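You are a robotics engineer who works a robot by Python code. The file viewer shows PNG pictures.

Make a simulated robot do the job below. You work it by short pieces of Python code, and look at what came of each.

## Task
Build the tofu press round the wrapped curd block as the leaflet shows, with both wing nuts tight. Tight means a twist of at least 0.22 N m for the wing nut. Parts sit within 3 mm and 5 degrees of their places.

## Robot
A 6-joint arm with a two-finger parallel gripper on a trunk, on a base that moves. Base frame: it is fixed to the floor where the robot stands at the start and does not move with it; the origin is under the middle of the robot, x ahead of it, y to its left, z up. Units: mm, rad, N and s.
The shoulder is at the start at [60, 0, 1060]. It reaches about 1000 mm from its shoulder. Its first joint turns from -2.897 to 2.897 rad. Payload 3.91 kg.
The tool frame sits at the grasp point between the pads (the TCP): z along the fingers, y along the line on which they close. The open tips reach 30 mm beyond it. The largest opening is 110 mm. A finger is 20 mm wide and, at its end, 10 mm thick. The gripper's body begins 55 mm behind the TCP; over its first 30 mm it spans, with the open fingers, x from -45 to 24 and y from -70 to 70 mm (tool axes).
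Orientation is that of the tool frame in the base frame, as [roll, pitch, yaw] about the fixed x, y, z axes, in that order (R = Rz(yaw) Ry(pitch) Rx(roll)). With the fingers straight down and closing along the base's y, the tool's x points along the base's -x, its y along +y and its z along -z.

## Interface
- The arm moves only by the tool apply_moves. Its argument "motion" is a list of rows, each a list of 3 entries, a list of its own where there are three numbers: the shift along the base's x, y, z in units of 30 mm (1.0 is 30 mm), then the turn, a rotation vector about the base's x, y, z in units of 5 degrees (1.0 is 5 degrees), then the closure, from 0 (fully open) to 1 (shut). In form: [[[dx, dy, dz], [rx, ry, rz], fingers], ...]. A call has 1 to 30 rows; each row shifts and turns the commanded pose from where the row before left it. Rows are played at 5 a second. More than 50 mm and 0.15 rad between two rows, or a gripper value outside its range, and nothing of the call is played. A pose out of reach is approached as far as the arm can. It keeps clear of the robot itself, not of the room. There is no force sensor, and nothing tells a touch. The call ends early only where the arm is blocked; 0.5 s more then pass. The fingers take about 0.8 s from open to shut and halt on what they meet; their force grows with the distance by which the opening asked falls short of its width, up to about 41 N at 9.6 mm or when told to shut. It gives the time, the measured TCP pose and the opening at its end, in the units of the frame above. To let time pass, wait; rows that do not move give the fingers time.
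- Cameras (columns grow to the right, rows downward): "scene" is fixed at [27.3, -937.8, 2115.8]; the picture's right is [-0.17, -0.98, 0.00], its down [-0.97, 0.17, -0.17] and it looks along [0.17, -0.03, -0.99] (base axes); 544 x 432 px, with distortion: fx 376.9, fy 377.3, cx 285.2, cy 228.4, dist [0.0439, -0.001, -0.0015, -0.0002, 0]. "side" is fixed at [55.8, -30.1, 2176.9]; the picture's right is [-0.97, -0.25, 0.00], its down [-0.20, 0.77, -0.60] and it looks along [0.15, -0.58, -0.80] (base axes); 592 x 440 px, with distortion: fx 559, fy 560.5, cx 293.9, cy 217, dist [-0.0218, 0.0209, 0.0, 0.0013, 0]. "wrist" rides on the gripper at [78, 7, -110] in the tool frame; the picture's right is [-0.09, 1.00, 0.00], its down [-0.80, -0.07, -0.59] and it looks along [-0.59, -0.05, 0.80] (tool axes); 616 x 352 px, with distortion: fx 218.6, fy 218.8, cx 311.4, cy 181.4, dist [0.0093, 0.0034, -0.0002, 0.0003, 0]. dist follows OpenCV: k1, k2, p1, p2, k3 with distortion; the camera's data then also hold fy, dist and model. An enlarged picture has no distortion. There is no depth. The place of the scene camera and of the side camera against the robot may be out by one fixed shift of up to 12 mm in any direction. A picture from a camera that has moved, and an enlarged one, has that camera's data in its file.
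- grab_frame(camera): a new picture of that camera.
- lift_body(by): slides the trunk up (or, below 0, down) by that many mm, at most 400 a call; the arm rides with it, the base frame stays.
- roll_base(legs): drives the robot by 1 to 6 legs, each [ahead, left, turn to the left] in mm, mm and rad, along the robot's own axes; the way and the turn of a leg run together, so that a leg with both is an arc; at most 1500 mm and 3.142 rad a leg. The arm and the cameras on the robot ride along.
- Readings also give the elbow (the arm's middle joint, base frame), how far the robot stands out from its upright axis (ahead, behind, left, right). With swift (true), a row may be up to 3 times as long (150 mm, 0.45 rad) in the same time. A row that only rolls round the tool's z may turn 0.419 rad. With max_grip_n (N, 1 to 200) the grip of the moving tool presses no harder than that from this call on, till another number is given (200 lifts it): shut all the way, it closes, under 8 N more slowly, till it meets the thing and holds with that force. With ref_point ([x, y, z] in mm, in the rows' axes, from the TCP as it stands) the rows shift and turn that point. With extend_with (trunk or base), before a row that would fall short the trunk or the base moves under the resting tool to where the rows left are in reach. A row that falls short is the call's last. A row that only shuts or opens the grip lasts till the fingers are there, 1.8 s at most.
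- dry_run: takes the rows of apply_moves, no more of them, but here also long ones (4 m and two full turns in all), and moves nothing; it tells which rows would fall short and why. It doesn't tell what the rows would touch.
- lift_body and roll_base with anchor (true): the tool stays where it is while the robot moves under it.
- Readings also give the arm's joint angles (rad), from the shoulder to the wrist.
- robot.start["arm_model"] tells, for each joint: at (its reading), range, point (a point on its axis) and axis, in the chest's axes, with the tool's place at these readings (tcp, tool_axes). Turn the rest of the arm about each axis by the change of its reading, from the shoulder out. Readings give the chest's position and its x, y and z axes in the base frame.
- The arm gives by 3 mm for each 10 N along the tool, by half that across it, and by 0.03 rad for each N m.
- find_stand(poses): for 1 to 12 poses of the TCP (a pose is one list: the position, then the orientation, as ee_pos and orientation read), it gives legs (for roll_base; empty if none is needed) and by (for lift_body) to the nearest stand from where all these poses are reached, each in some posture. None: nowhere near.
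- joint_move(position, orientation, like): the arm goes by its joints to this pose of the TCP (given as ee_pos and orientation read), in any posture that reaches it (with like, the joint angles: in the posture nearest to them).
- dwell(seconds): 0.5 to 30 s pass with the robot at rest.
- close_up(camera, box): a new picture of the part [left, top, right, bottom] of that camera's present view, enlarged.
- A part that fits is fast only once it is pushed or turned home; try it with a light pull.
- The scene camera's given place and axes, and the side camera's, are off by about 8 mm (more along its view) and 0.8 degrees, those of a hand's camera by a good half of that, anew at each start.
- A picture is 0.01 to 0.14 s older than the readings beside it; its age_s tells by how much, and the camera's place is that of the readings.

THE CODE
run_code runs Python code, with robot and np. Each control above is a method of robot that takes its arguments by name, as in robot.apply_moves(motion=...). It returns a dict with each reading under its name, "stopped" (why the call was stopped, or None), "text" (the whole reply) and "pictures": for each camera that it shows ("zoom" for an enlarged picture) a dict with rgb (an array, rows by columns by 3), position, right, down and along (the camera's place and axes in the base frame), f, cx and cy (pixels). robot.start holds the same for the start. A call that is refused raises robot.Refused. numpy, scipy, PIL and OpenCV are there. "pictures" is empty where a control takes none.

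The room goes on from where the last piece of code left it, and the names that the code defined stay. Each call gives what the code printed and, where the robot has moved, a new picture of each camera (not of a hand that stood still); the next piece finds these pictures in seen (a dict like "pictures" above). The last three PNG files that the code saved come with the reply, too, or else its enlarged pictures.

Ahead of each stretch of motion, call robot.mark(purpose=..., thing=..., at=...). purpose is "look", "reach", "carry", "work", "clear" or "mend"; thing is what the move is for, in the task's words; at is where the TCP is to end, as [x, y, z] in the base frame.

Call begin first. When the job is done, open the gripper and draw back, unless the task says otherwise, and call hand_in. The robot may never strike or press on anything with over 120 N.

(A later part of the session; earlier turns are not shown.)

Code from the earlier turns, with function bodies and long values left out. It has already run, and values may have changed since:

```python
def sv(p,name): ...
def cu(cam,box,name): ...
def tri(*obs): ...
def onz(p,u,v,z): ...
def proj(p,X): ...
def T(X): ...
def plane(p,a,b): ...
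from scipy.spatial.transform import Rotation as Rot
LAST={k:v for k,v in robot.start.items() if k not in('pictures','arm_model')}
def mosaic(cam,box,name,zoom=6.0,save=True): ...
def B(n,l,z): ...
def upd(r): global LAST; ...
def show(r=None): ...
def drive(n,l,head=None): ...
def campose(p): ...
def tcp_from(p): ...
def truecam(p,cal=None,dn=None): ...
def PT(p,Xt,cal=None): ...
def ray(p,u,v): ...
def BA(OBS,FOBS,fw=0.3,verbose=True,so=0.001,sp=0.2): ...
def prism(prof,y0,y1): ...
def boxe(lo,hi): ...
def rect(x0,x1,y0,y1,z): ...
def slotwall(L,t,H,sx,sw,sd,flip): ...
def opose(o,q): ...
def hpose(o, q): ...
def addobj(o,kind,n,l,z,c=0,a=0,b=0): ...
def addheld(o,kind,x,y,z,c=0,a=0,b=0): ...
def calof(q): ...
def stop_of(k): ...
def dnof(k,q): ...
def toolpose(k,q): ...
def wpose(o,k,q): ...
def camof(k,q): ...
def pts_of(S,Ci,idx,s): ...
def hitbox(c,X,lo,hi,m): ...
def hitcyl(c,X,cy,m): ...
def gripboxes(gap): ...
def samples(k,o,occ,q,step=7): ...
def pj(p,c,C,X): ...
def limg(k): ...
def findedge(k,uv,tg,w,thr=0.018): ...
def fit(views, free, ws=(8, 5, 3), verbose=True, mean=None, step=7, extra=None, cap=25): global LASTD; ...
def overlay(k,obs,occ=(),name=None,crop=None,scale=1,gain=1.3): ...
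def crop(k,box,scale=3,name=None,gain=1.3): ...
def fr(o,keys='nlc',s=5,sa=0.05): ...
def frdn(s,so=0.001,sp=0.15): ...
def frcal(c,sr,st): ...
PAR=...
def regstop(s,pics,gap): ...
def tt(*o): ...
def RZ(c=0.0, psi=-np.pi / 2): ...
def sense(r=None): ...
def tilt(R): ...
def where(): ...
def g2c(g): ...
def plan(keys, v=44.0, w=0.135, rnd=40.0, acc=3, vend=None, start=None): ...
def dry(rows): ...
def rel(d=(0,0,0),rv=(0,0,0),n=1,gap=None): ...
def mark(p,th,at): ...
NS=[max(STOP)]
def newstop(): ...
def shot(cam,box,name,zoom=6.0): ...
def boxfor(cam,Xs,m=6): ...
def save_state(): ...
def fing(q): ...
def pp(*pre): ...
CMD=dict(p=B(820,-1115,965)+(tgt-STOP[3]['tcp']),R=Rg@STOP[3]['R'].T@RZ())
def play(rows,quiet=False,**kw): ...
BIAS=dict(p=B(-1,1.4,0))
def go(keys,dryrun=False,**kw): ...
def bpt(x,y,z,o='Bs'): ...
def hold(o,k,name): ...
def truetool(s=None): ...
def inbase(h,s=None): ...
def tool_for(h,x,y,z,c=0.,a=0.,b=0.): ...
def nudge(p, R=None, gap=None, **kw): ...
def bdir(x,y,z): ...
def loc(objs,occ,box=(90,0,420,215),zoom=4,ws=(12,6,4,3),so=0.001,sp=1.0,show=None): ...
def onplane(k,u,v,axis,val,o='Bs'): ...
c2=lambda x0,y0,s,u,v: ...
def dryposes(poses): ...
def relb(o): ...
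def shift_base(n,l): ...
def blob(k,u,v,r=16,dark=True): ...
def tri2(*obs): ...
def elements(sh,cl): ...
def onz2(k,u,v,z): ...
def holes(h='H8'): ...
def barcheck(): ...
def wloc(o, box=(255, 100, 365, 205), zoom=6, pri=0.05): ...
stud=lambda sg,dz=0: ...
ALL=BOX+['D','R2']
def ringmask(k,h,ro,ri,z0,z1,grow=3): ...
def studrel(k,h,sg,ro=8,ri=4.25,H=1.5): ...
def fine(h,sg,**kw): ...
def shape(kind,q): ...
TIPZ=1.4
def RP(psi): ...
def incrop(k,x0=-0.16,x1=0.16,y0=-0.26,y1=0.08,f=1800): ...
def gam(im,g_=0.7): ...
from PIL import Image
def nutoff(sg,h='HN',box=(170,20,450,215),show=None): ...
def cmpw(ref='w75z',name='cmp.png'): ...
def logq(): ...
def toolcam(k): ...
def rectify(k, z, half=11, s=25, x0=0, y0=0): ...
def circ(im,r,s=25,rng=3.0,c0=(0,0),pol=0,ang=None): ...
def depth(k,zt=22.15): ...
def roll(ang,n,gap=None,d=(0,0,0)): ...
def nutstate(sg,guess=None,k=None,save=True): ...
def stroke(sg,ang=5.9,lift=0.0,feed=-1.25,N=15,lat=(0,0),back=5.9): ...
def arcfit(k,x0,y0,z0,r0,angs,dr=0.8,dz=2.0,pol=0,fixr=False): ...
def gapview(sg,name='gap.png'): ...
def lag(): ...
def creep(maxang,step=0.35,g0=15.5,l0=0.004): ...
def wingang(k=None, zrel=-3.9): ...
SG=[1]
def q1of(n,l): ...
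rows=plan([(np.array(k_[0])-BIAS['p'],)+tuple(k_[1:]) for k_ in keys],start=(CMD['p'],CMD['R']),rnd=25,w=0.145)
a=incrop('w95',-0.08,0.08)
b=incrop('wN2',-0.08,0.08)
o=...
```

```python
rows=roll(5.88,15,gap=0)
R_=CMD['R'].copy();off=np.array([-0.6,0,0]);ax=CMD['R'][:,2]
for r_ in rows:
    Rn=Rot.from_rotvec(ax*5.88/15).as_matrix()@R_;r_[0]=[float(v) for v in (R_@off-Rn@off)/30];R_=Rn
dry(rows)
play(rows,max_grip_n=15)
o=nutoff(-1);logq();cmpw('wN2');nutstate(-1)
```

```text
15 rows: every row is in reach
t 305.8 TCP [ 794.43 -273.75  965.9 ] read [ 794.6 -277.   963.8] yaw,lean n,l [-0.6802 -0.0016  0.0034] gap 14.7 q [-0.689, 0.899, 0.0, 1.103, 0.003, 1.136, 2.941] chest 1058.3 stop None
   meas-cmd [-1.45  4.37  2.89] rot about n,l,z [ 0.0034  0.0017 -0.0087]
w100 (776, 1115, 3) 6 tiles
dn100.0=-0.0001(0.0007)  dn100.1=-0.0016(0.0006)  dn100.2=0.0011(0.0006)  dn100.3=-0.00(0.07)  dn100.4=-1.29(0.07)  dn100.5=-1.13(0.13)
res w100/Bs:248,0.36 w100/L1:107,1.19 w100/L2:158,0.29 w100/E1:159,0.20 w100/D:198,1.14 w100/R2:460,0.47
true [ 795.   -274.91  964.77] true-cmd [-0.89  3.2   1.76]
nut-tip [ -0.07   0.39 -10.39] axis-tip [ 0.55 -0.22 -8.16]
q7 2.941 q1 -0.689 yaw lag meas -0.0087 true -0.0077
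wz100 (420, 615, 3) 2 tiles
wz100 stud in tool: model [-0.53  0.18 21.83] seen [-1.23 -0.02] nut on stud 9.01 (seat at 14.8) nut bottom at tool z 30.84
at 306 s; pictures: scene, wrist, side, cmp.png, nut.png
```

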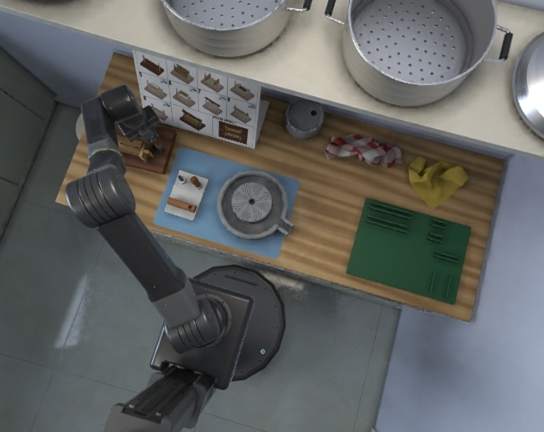

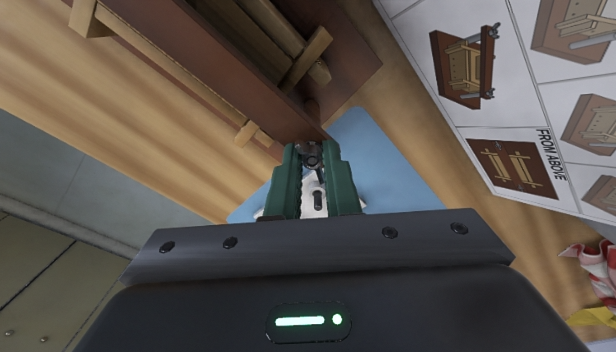

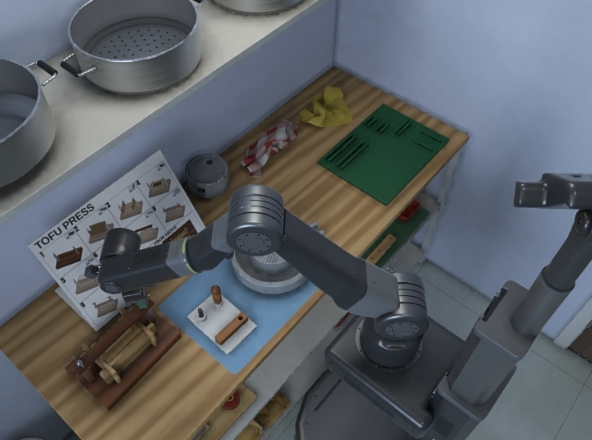

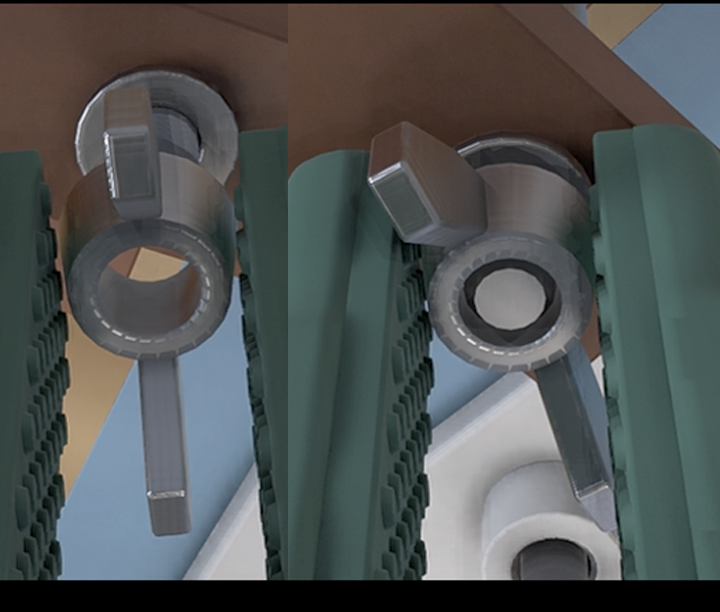

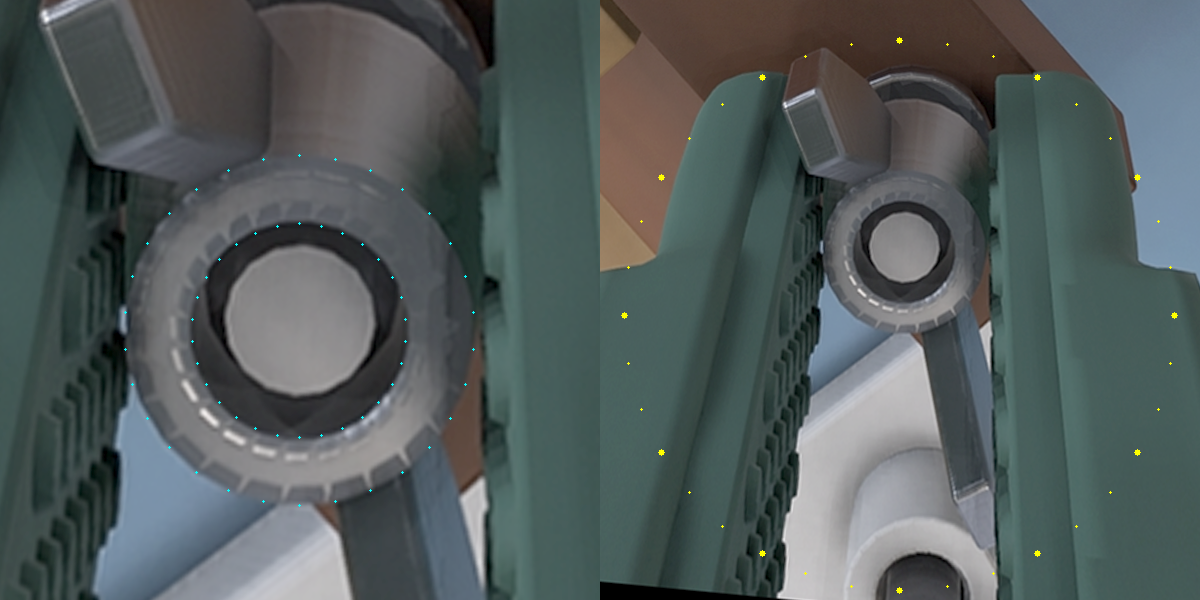

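```python
play(rel((0,0,0),n=1,gap=48)+roll(-5.9,15,gap=48,d=np.array(bdir(-0.55,0.45,1.3))),quiet=True)
o=nutoff(-1);logq();cmpw('wN2');nutstate(-1)
```

```text
w101 (776, 1115, 3) 6 tiles
dn101.0=-0.0010(0.0007)  dn101.1=-0.0010(0.0007)  dn101.2=0.0006(0.0006)  dn101.3=-0.20(0.08)  dn101.4=-0.66(0.08)  dn101.5=-0.86(0.15)
res w101/Bs:243,0.31 w101/L1:174,0.19 w101/L2:58,0.41 w101/E1:137,0.85 w101/D:205,2.15 w101/R2:370,0.80
true [ 795.7  -274.99  965.52] true-cmd [0.24 3.7  1.21]
nut-tip [-0.09 -0.1  -9.63] axis-tip [ 0.27 -0.91 -7.41]
q7 -2.96 q1 -0.689 yaw lag meas -0.0047 true -0.0041
wz101 (420, 615, 3) 2 tiles
wz101 stud in tool: model [-0.94 -0.16 22.59] seen [-1.24 -0.26] nut on stud 8.86 (seat at 14.8) nut bottom at tool z 31.45
at 310 s; pictures: scene, wrist, side, cmp.png, nut.png
```

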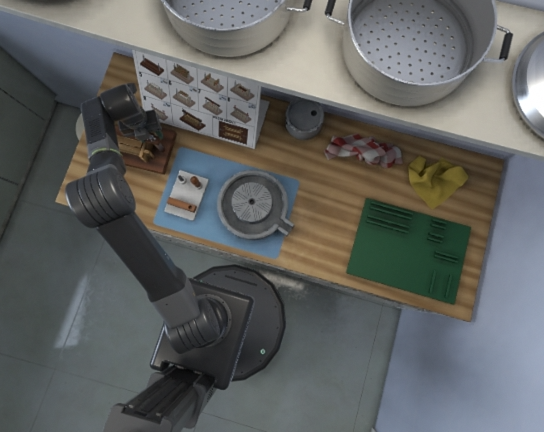

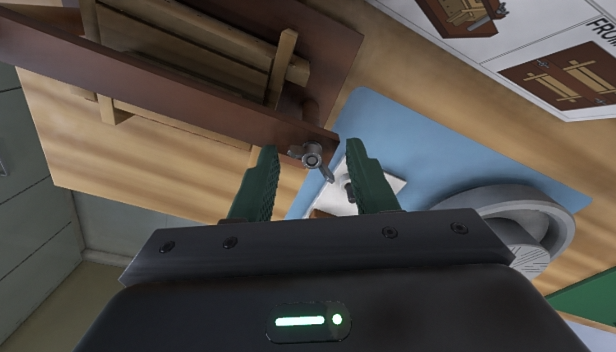

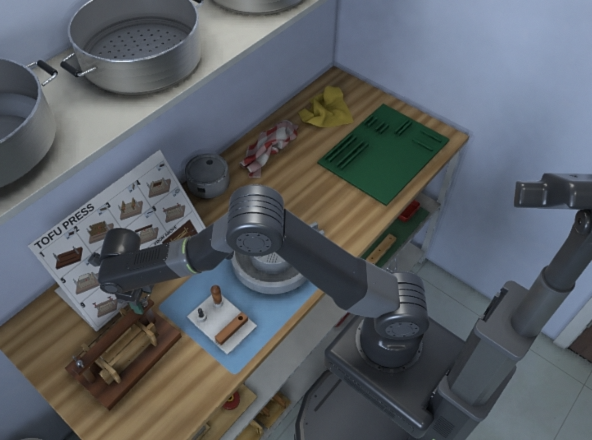

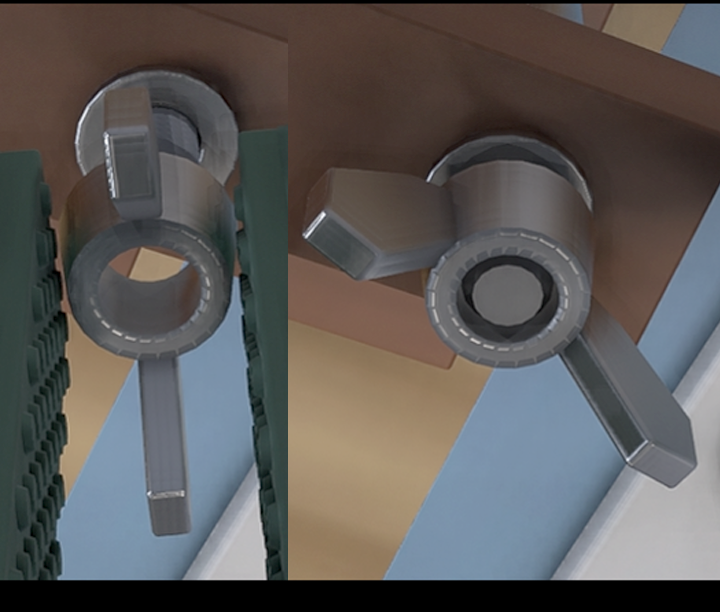

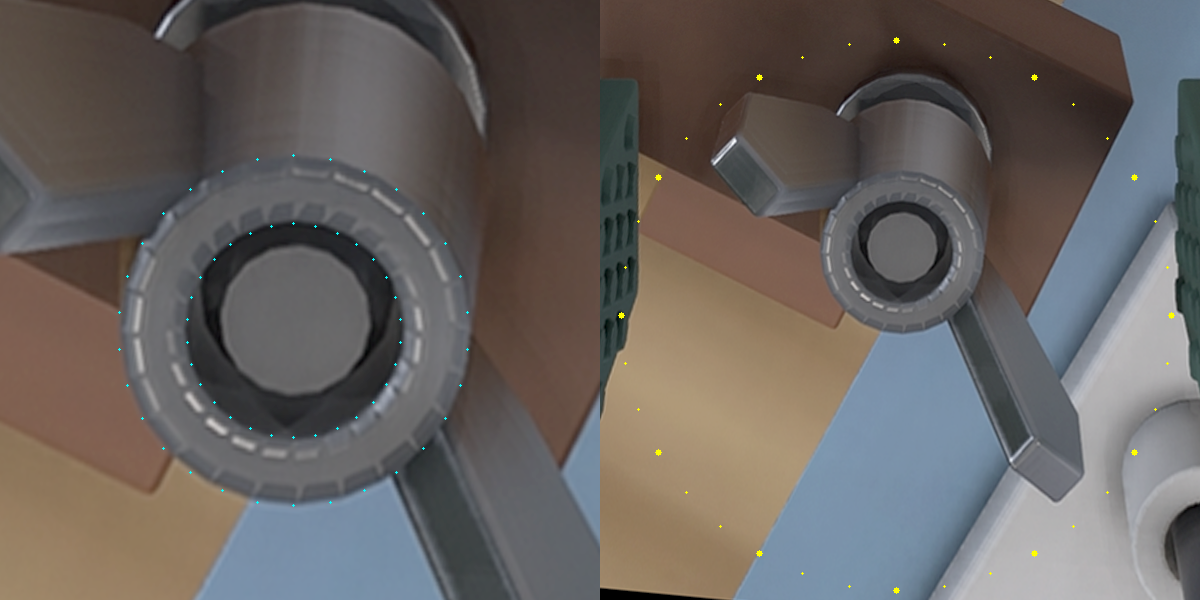

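```python
mark('work','wing nut',stud(-1,TIPZ)+np.array([0,0,17.]))
play(rel(bdir(-0.2,0.8,0),n=1,gap=0)+rel((0,0,0),n=1,gap=0)+roll(5.9,15,gap=0,d=(0,0,-1.25)),max_grip_n=15)
o=nutoff(-1);logq();cmpw('wN2');ds=[nutstate(-1)]
def axis_tip(sg):
    Rb,tb=opose('Bs',PAR);Rt,t_=truetool();return Rb.T@(t_+Rt@np.array([0,0,30.])-stud(sg,TIPZ))
for i in range(2):
    if not(1.0<ds[-1]-(ds[-2] if len(ds)>1 else 8.93)<1.55) or LAST.get('stopped'): break
    a_=axis_tip(-1);lf=np.clip((-ds[-1]+1.5)-a_[2],-0.5,0.5)*0.6
    ds.append(stroke(-1,lift=lf,lat=(-0.4*a_[0],-0.4*(a_[1]-0.2))))
print(ds)
```

```text
t 316.5 TCP [ 794.43 -274.44  964.92] read [ 794.4 -274.7  965.2] yaw,lean n,l [-0.6785  0.0015 -0.    ] gap 14.7 q [-0.689, 0.899, 0.0, 1.107, -0.002, 1.134, 2.943] chest 1058.3 stop None
   meas-cmd [-0.25  4.49  1.86] rot about n,l,z [-0.     -0.0015 -0.007 ]
w102 (776, 1115, 3) 6 tiles
dn102.0=0.0001(0.0008)  dn102.1=-0.0013(0.0007)  dn102.2=0.0017(0.0006)  dn102.3=-0.39(0.08)  dn102.4=-0.92(0.08)  dn102.5=-0.46(0.13)
res w102/Bs:247,0.48 w102/L1:102,0.95 w102/L2:157,0.43 w102/E1:157,0.30 w102/D:191,1.07 w102/R2:462,0.46
true [ 794.48 -275.44  964.46] true-cmd [-0.2   3.49  1.4 ]
nut-tip [ -0.67   0.85 -10.69] axis-tip [-0.05  0.24 -8.47]
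q7 2.943 q1 -0.689 yaw lag meas -0.007 true -0.0053
wz102 (420, 615, 3) 2 tiles
wz102 stud in tool: model [ 0.22  0.16 21.53] seen [-0.48 -0.04] nut on stud 10.26 (seat at 14.8) nut bottom at tool z 31.79
t 327.0 TCP [ 793.07 -275.36  961.99] read [ 795.1 -275.   962.3] yaw,lean n,l [-0.6834 -0.0038 -0.0015] gap 14.8 q [-0.689, 0.901, 0.0, 1.108, 0.0, 1.133, 2.946] chest 1058.3 stop None
   meas-cmd [-1.62  3.54  0.36] rot about n,l,z [-0.0015  0.0038 -0.0119]
w103 (776, 1115, 3) 6 tiles
dn103.0=-0.0005(0.0007)  dn103.1=-0.0030(0.0007)  dn103.2=0.0016(0.0006)  dn103.3=0.98(0.07)  dn103.4=-0.77(0.07)  dn103.5=0.29(0.13)
res w103/Bs:270,0.86 w103/L1:104,1.11 w103/L2:156,0.39 w103/E1:159,0.15 w103/D:197,0.91 w103/R2:458,0.45
true [ 794.29 -275.62  962.29] true-cmd [-0.4   3.29  0.65]
nut-tip [ -0.88   1.16 -12.87] axis-tip [ -0.26   0.54 -10.65]
q7 2.946 q1 -0.689 yaw lag meas -0.0119 true -0.0103
wz103 (420, 615, 3) 2 tiles
wz103 stud in tool: model [ 0.55  0.23 19.35] seen [0.07 0.13] nut on stud 11.46 (seat at 14.8) nut bottom at tool z 30.81
t 337.1 TCP [ 795.26 -274.65  962.33] read [ 794.9 -276.   959.8] yaw,lean n,l [-0.6804  0.004  -0.0008] gap 14.5 q [-0.691, 0.901, 0.0, 1.112, -0.003, 1.124, 2.948] chest 1058.3 stop None
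   meas-cmd [0.44 4.14 1.64] rot about n,l,z [-0.0008 -0.004  -0.0089]
w104 (776, 1115, 3) 6 tiles
dn104.0=0.0001(0.0007)  dn104.1=-0.0013(0.0006)  dn104.2=0.0006(0.0006)  dn104.3=-0.80(0.07)  dn104.4=-0.13(0.07)  dn104.5=-1.01(0.12)
res w104/Bs:274,0.51 w104/L1:108,1.12 w104/L2:154,0.21 w104/E1:159,0.21 w104/D:201,1.03 w104/R2:457,0.46
true [ 794.6  -275.12  961.32] true-cmd [-0.22  3.68  0.63]
nut-tip [ -0.39   0.63 -13.84] axis-tip [  0.23   0.03 -11.62]
q7 2.948 q1 -0.691 yaw lag meas -0.0089 true -0.0083
wz104 (420, 615, 3) 2 tiles
wz104 stud in tool: model [-0.12  0.23 18.38] seen [-0.58 -0.01] nut on stud 12.56 (seat at 14.8) nut bottom at tool z 30.94
[np.float64(10.259999999999987), np.float64(11.459999999999983), np.float64(12.559999999999981)]
at 337 s; pictures: scene, wrist, side, cmp.png, nut.png
```

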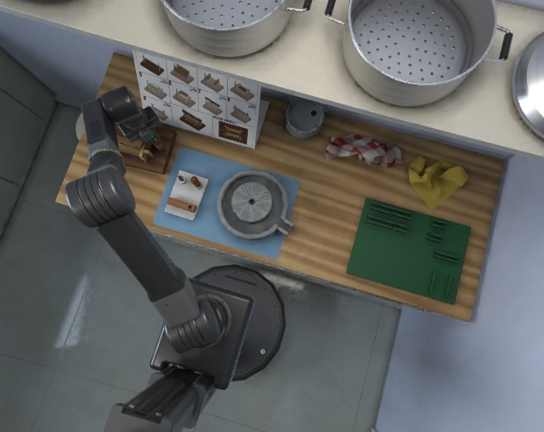

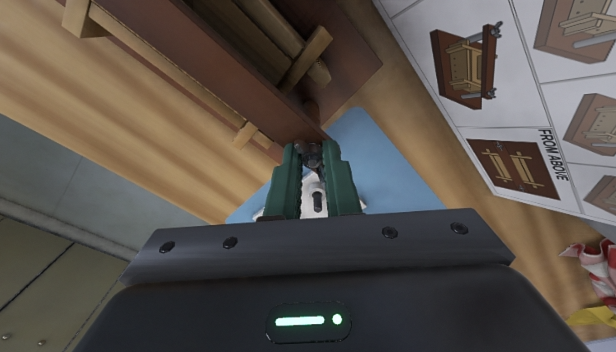

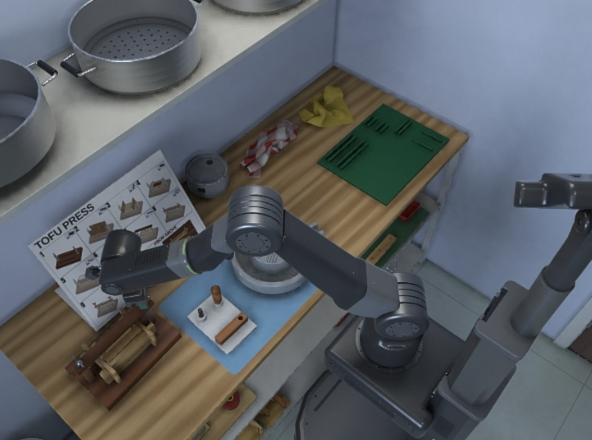

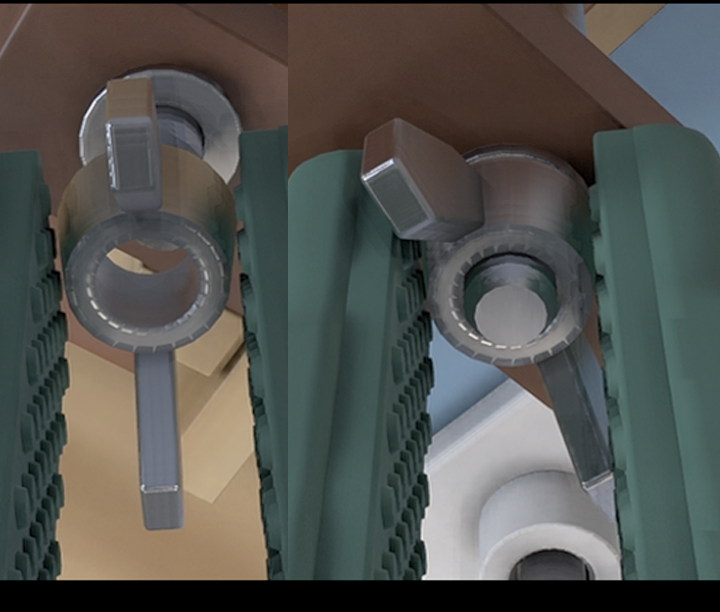

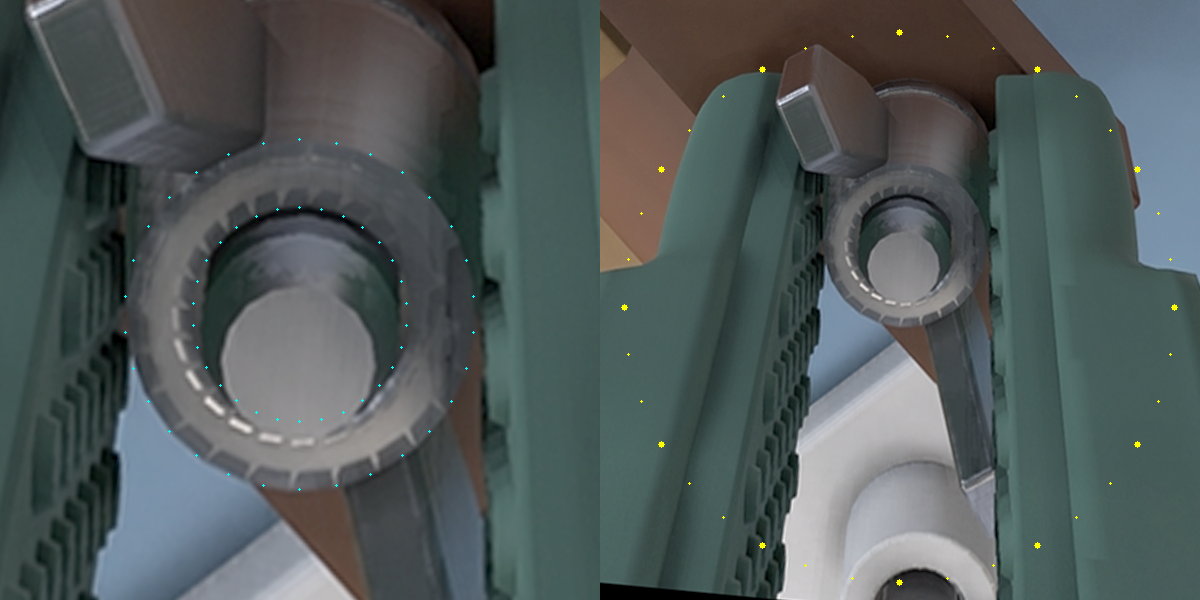

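```python
play(rel((0,0,0),n=1,gap=48)+roll(-5.9,15,gap=48,d=np.array(bdir(-0.1,0.1,0.4))),quiet=True)
o=nutoff(-1);cmpw('wN2');nutstate(-1);gapview(-1,'gap0.png')
play(rel((0,0,0),n=1,gap=0)+roll(4.95,12,gap=0,d=(0,0,-1.0)),max_grip_n=12)
print('lag',lag())
if LAST['finger_gap']<15.5 and lag()<0.004:
    done=creep(0.96,step=0.32,g0=15.6)
o=nutoff(-1);logq();cmpw('wN2');nutstate(-1);gapview(-1)
```

```text
w105 (776, 1115, 3) 6 tiles
dn105.0=-0.0007(0.0007)  dn105.1=-0.0005(0.0007)  dn105.2=0.0009(0.0006)  dn105.3=-0.82(0.08)  dn105.4=0.80(0.07)  dn105.5=-0.78(0.14)
res w105/Bs:262,0.44 w105/L1:171,0.19 w105/L2:56,0.25 w105/E1:141,0.91 w105/D:205,2.19 w105/R2:365,0.80
true [ 794.51 -275.75  960.49] true-cmd [-0.21  3.15 -0.59]
nut-tip [ -0.66   1.32 -14.65] axis-tip [ -0.32   0.51 -12.44]
wz105 (420, 615, 3) 2 tiles
wz105 stud in tool: model [ 0.53 -0.12 17.56] seen [ 0.23 -0.14] nut on stud 12.61 (seat at 14.8) nut bottom at tool z 30.17
t 346.8 TCP [ 794.45 -275.46  959.28] read [ 794.2 -275.8  958.9] yaw,lean n,l [ 0.2739  0.0001 -0.001 ] gap 15.0 q [-0.689, 0.904, 0.0, 1.112, 0.0, 1.124, 1.99] chest 1058.3 stop None
   meas-cmd [-0.28  3.44 -0.81] rot about n,l,z [-0.001  -0.0001 -0.0047]
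lag -0.004671478990047012
turned 0.32 gap 15.0 lag -0.0065 q7 2.313 t 347.4 None
turned 0.64 gap 15.0 lag -0.0064 q7 2.632 t 348.1 None
turned 0.96 gap 15.0 lag -0.0044 q7 2.953 t 348.6 None
w106 (776, 1115, 3) 6 tiles
dn106.0=0.0010(0.0007)  dn106.1=-0.0005(0.0006)  dn106.2=0.0019(0.0006)  dn106.3=-0.52(0.07)  dn106.4=0.13(0.07)  dn106.5=0.02(0.13)
res w106/Bs:272,0.50 w106/L1:105,0.65 w106/L2:153,0.59 w106/E1:160,0.43 w106/D:182,0.85 w106/R2:450,0.29
true [ 794.37 -275.45  959.39] true-cmd [-0.36  3.45 -0.51]
nut-tip [ -0.69   0.88 -15.77] axis-tip [ -0.07   0.28 -13.55]
q7 2.953 q1 -0.691 yaw lag meas -0.0044 true -0.0025
wz106 (420, 615, 3) 2 tiles
wz106 stud in tool: model [ 0.29  0.21 16.45] seen [-0.27 -0.03] nut on stud 13.81 (seat at 14.8) nut bottom at tool z 30.26
at 349 s; pictures: scene, wrist, side, cmp.png, nut.png, gap.png
```

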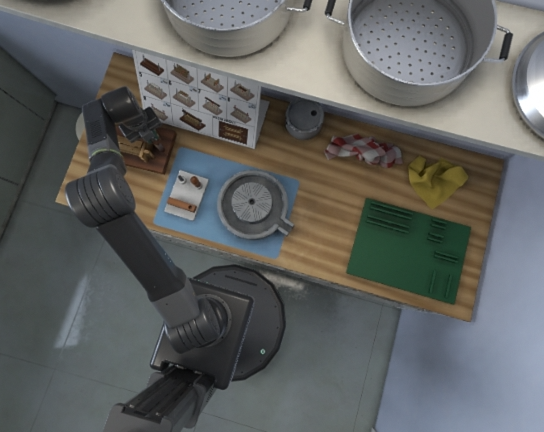

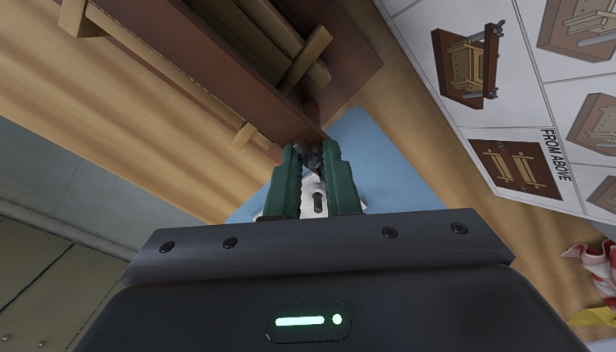

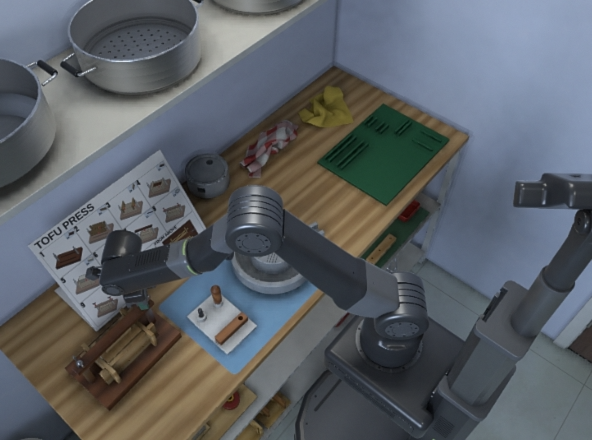

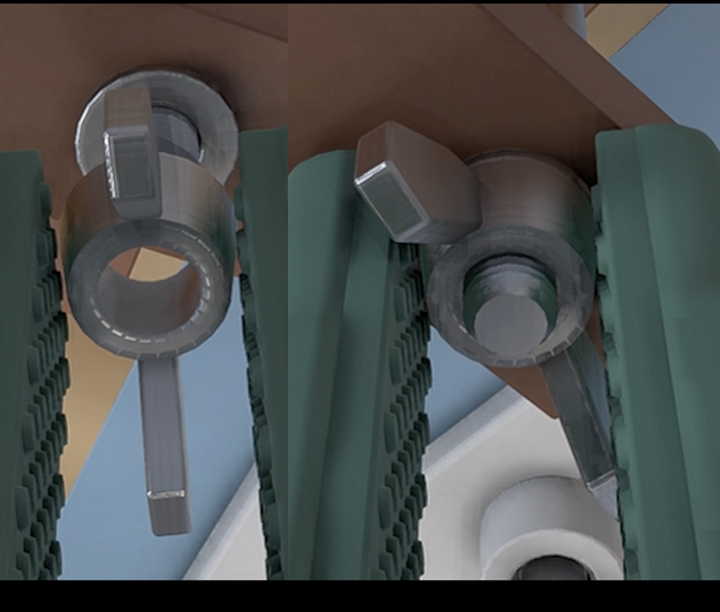

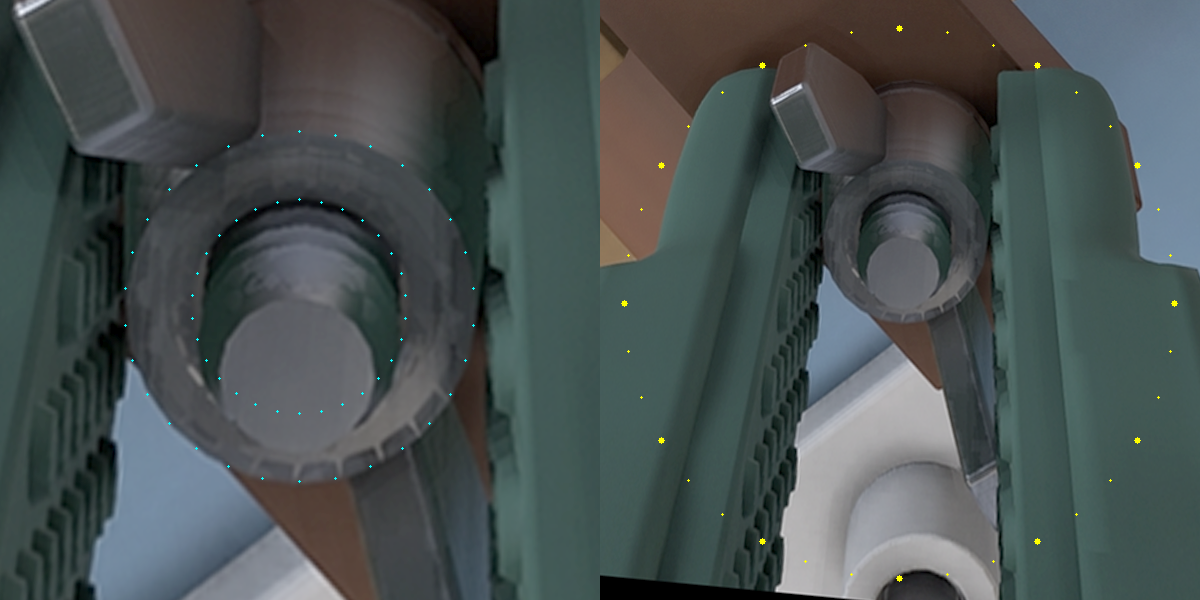

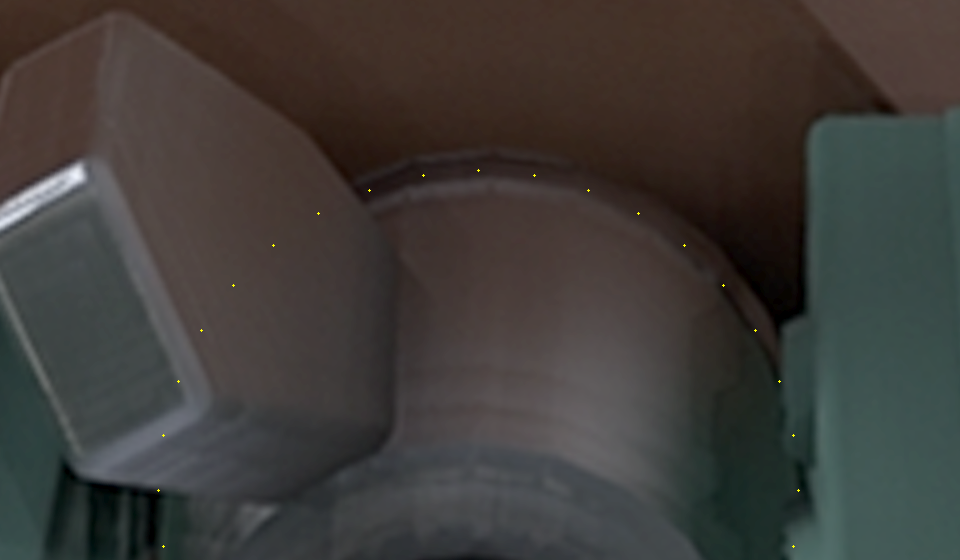

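```python
play(rel((0,0,0),n=1,gap=48)+roll(-np.pi-0.03,8,gap=48,d=np.array(bdir(0.05,-0.05,1.1))),quiet=True)
o=nutoff(-1);logq()
play(rel((0,0,0),n=1,gap=0),max_grip_n=10)
print('gap',LAST['finger_gap'],'lag',lag())
if LAST['finger_gap']<15.8:
    done=creep(3.0,step=0.36,g0=max(15.55,LAST['finger_gap']+0.5),l0=0.002)
o=nutoff(-1);logq();cmpw('wN2');nutstate(-1);gapview(-1)
```

```text
w107 (776, 1115, 3) 6 tiles
dn107.0=-0.0007(0.0007)  dn107.1=-0.0007(0.0007)  dn107.2=0.0004(0.0005)  dn107.3=-0.42(0.08)  dn107.4=0.76(0.07)  dn107.5=-1.17(0.14)
res w107/Bs:417,0.94 w107/L1:77,0.41 w107/L2:179,0.22 w107/E1:144,0.58 w107/E2:36,1.28 w107/D:115,0.78 w107/R2:115,0.94
true [ 794.48 -275.65  959.3 ] true-cmd [-0.3  3.2 -1.7]
nut-tip [  0.3   -0.31 -15.86] axis-tip [ -0.33   0.29 -13.64]
q7 -0.223 q1 -0.689 yaw lag meas -0.0025 true -0.002
t 354.3 TCP [ 794.2  -275.88  959.03] read [ 793.9 -275.8  959.1] yaw,lean n,l [ 2.4901  0.0009 -0.0021] gap 14.9 q [-0.689, 0.904, 0.0, 1.112, -0.002, 1.126, -0.225] chest 1058.3 stop None
   meas-cmd [-0.57  2.96 -1.96] rot about n,l,z [-0.0021 -0.0009 -0.    ]
gap 14.9 lag -4.637333198906869e-05
turned 0.36 gap 14.9 lag -0.0073 q7 0.141 t 355.0 None
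turned 0.72 gap 14.9 lag -0.0063 q7 0.499 t 355.5 None
turned 1.08 gap 15.2 lag -0.0050 q7 0.857 t 356.3 None
turned 1.44 gap 15.9 lag 0.0045 q7 1.206 t 357.3 None
w108 (776, 1115, 3) 6 tiles
dn108.0=-0.0004(0.0007)  dn108.1=-0.0019(0.0006)  dn108.2=0.0019(0.0006)  dn108.3=-0.55(0.07)  dn108.4=0.49(0.07)  dn108.5=-0.96(0.13)
res w108/Bs:266,0.79 w108/L1:72,0.27 w108/L2:143,0.31 w108/E1:197,0.41 w108/D:141,2.04 w108/R2:437,0.48
true [ 794.34 -275.46  959.35] true-cmd [-0.43  3.39 -1.36]
nut-tip [ -0.65  -0.26 -15.8 ] axis-tip [ -0.14   0.45 -13.58]
q7 1.206 q1 -0.689 yaw lag meas 0.0045 true 0.0064
wz108 (420, 615, 3) 2 tiles
wz108 stud in tool: model [-0.32  0.34 16.42] seen [-0.04 -0.04] nut on stud 14.21 (seat at 14.8) nut bottom at tool z 30.63
at 357 s; pictures: scene, wrist, side, cmp.png, nut.png, gap.png
```

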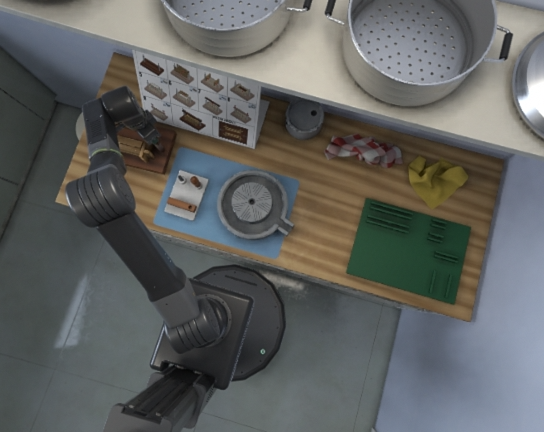

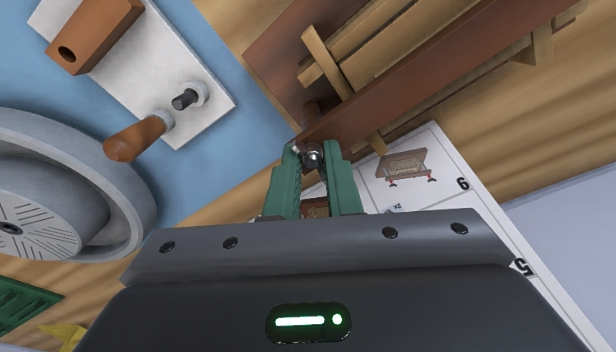

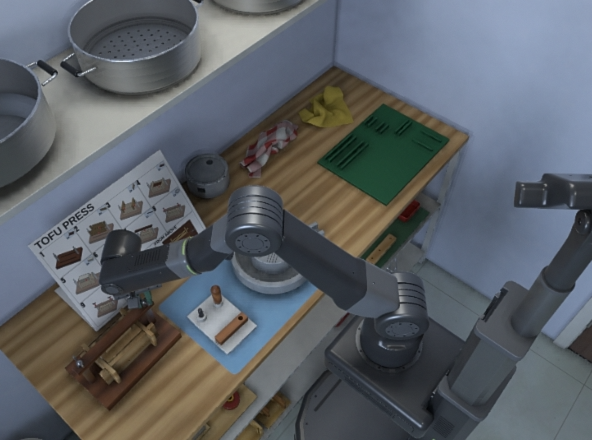

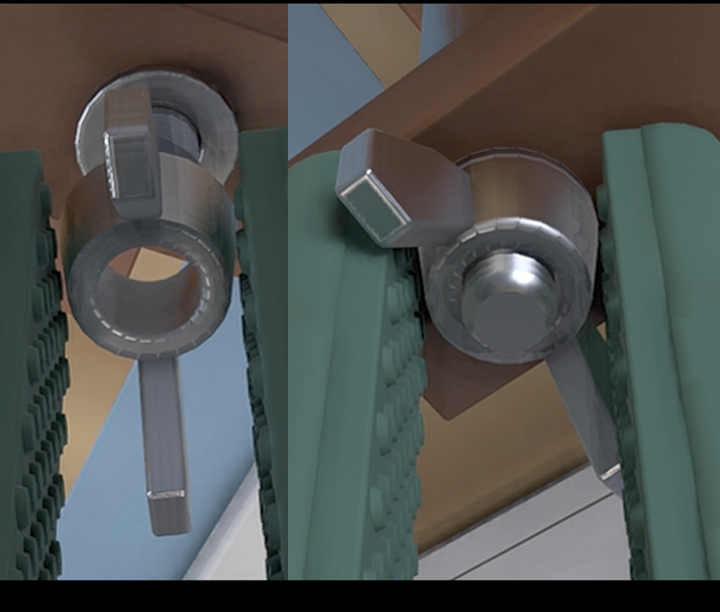

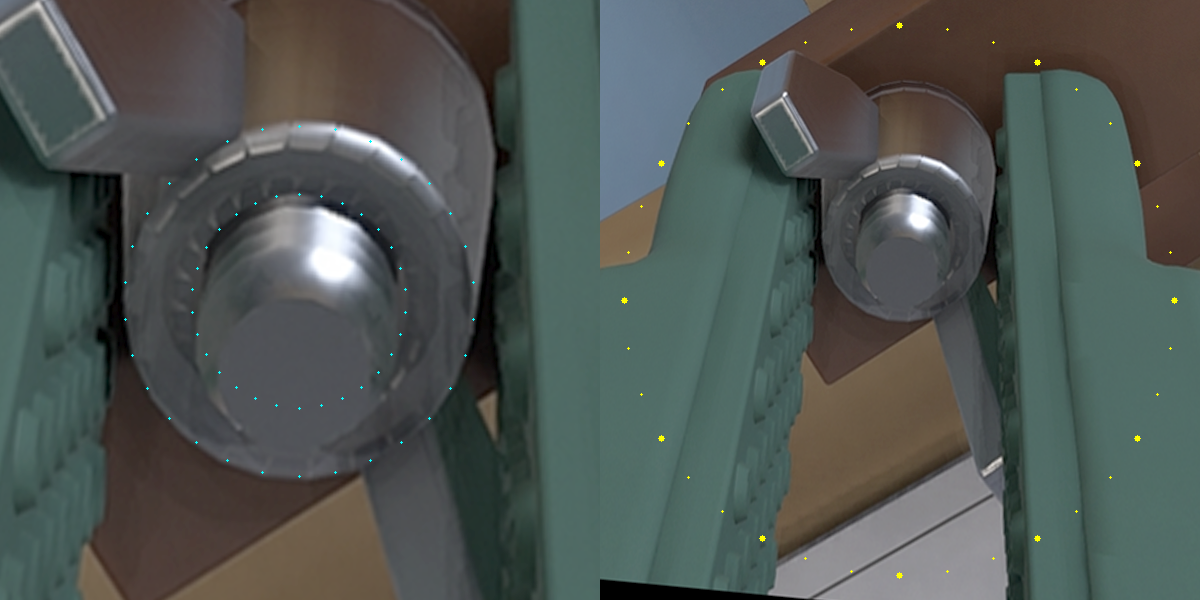

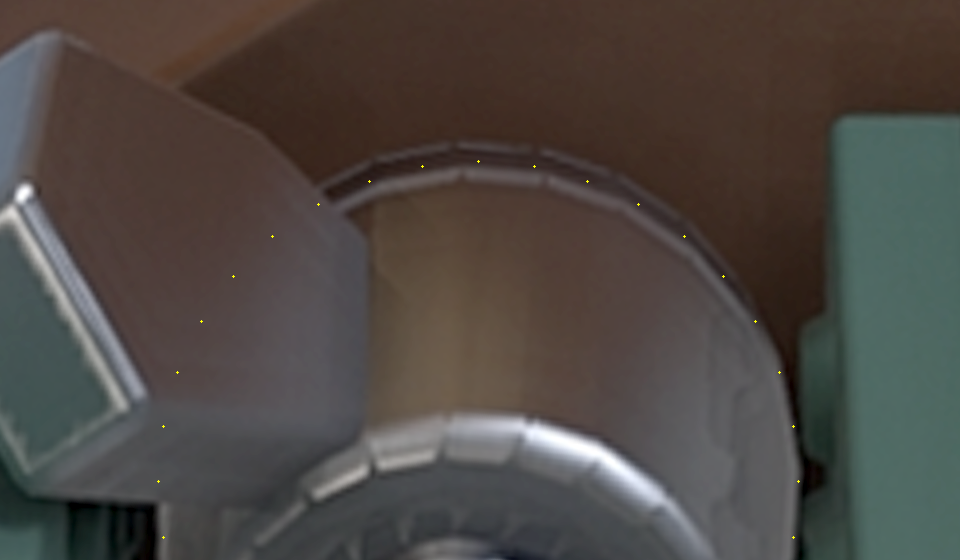

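```python
prev=wingang()
play(roll(0.2,1,gap=0),quiet=True,max_grip_n=22)
print(LAST['finger_gap'],lag(),LAST['joint angles'],LAST.get('stopped'))
o=nutoff(-1);logq();cmpw('wN2')
Image.fromarray(np.hstack([prev,wingang()])).save('wing.png')
```

```text
16.8 0.013854388321770859 [-0.689, 0.906, 0.0, 1.107, 0.002, 1.131, 1.398] None
w109 (776, 1115, 3) 6 tiles
dn109.0=-0.0005(0.0008)  dn109.1=-0.0017(0.0006)  dn109.2=0.0016(0.0006)  dn109.3=-0.52(0.06)  dn109.4=-0.32(0.07)  dn109.5=-0.72(0.12)
res w109/Bs:280,1.08 w109/L1:158,0.34 w109/L2:117,0.13 w109/E1:154,0.26 w109/D:151,1.55 w109/R2:424,0.50
true [ 794.78 -275.53  959.46] true-cmd [ 0.01  3.32 -1.25]
nut-tip [ -0.85  -0.51 -15.69] axis-tip [ -0.22   0.09 -13.47]
q7 1.398 q1 -0.689 yaw lag meas 0.0139 true 0.0155
wz109 (420, 615, 3) 2 tiles
at 358 s; pictures: scene, wrist, side, cmp.png, wing.png
```

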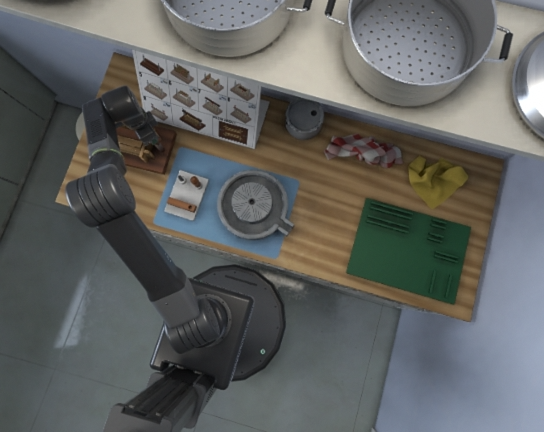

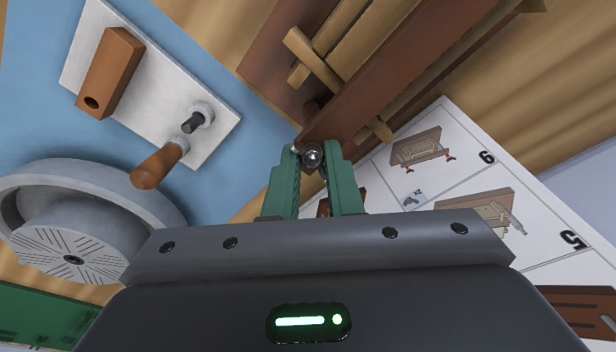

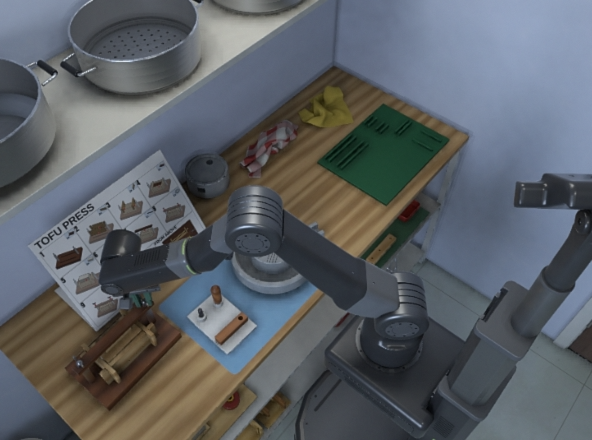

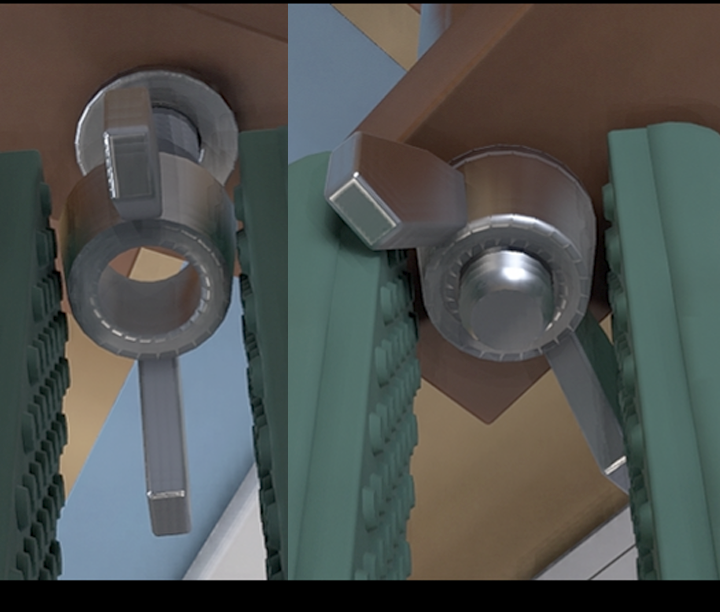

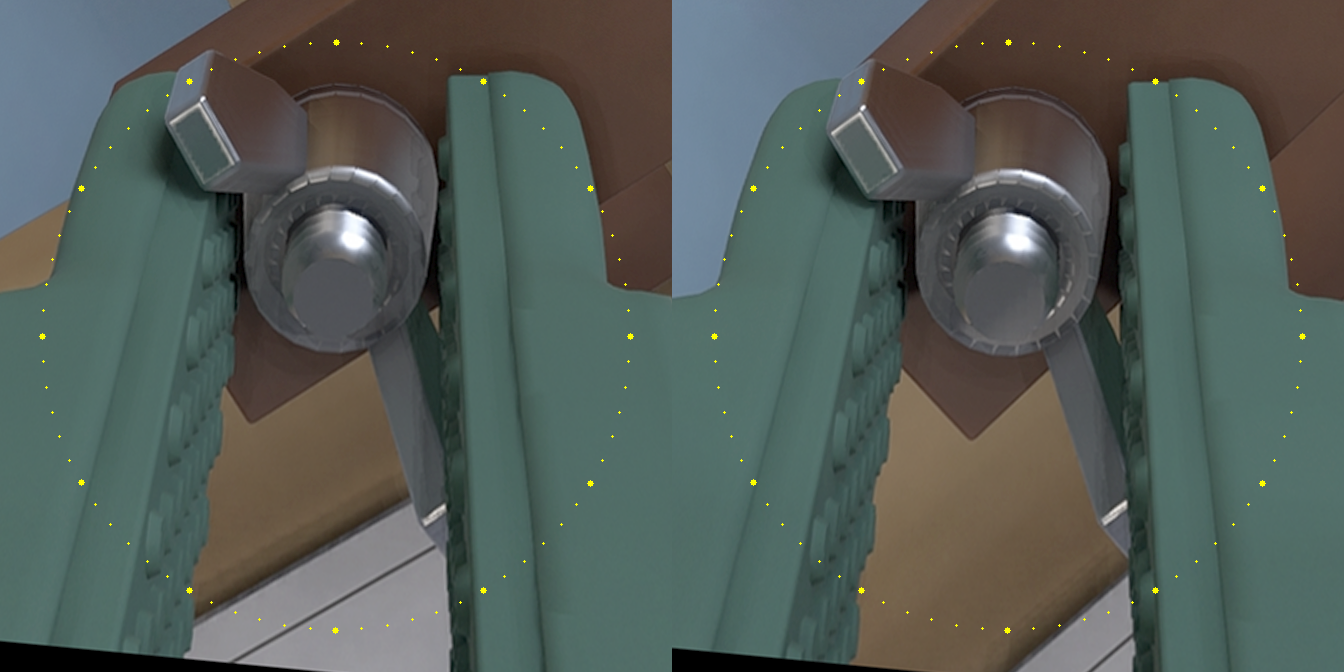

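```python
mark('clear','wing nut',B(700,-300,1100))
l0=lag();q0=LAST['joint angles'][-1]
play(rel((0,0,0),n=1,gap=32),quiet=True)
print('lag',l0,'->',lag(),'q7',q0,'->',LAST['joint angles'][-1],LAST['finger_gap'])
cur=CMD['p']+BIAS['p']
keys=[(cur+np.array([0,0,55.]),CMD['R'],40),(B(700,-300,1100),CMD['R'],100)]
go(keys,rnd=25,max_grip_n=200)
k=loc(ALL,['K'],box=(150,20,480,215),zoom=4,ws=(10,5,3))
overlay(k,ALL,['K'])
p=shot('side',[50,280,200,420],'sF',5)
p=shot('scene',[80,100,185,180],'cF',6)
```

```text
lag 0.013854388321770859 -> -0.0018566386988487244 q7 1.398 -> 1.414 32.1
t 360.7 TCP [ 698.28 -298.12 1097.85] read [ 697.9 -299.4 1096.8] yaw,lean n,l [ 0.8486  0.0034 -0.0029] gap 99.7 q [-0.775, 0.562, 0.0, 1.288, -0.003, 1.29, 1.501] chest 1058.9 stop None
   meas-cmd [-2.52  4.08 -1.15] rot about n,l,z [-0.0029 -0.0034 -0.0015]
w110 (777, 1313, 3) 9 tiles
dn110.0=-0.0003(0.0008)  dn110.1=-0.0009(0.0008)  dn110.2=0.0003(0.0007)  dn110.3=0.15(0.21)  dn110.4=-0.37(0.22)  dn110.5=-0.80(0.28)
res w110/Bs:317,0.36 w110/L1:67,0.17 w110/L2:140,0.16 w110/E1:87,0.43 w110/E2:1,0.14 w110/D:94,1.10 w110/R2:330,0.27
true [ 698.58 -298.39 1097.05] true-cmd [-2.22  3.81 -1.95]
sF (709, 758, 3) 4 tiles
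cF (476, 620, 3) 4 tiles
at 361 s; pictures: scene, wrist, side, ov_w110.png, sF.png, cF.png
```

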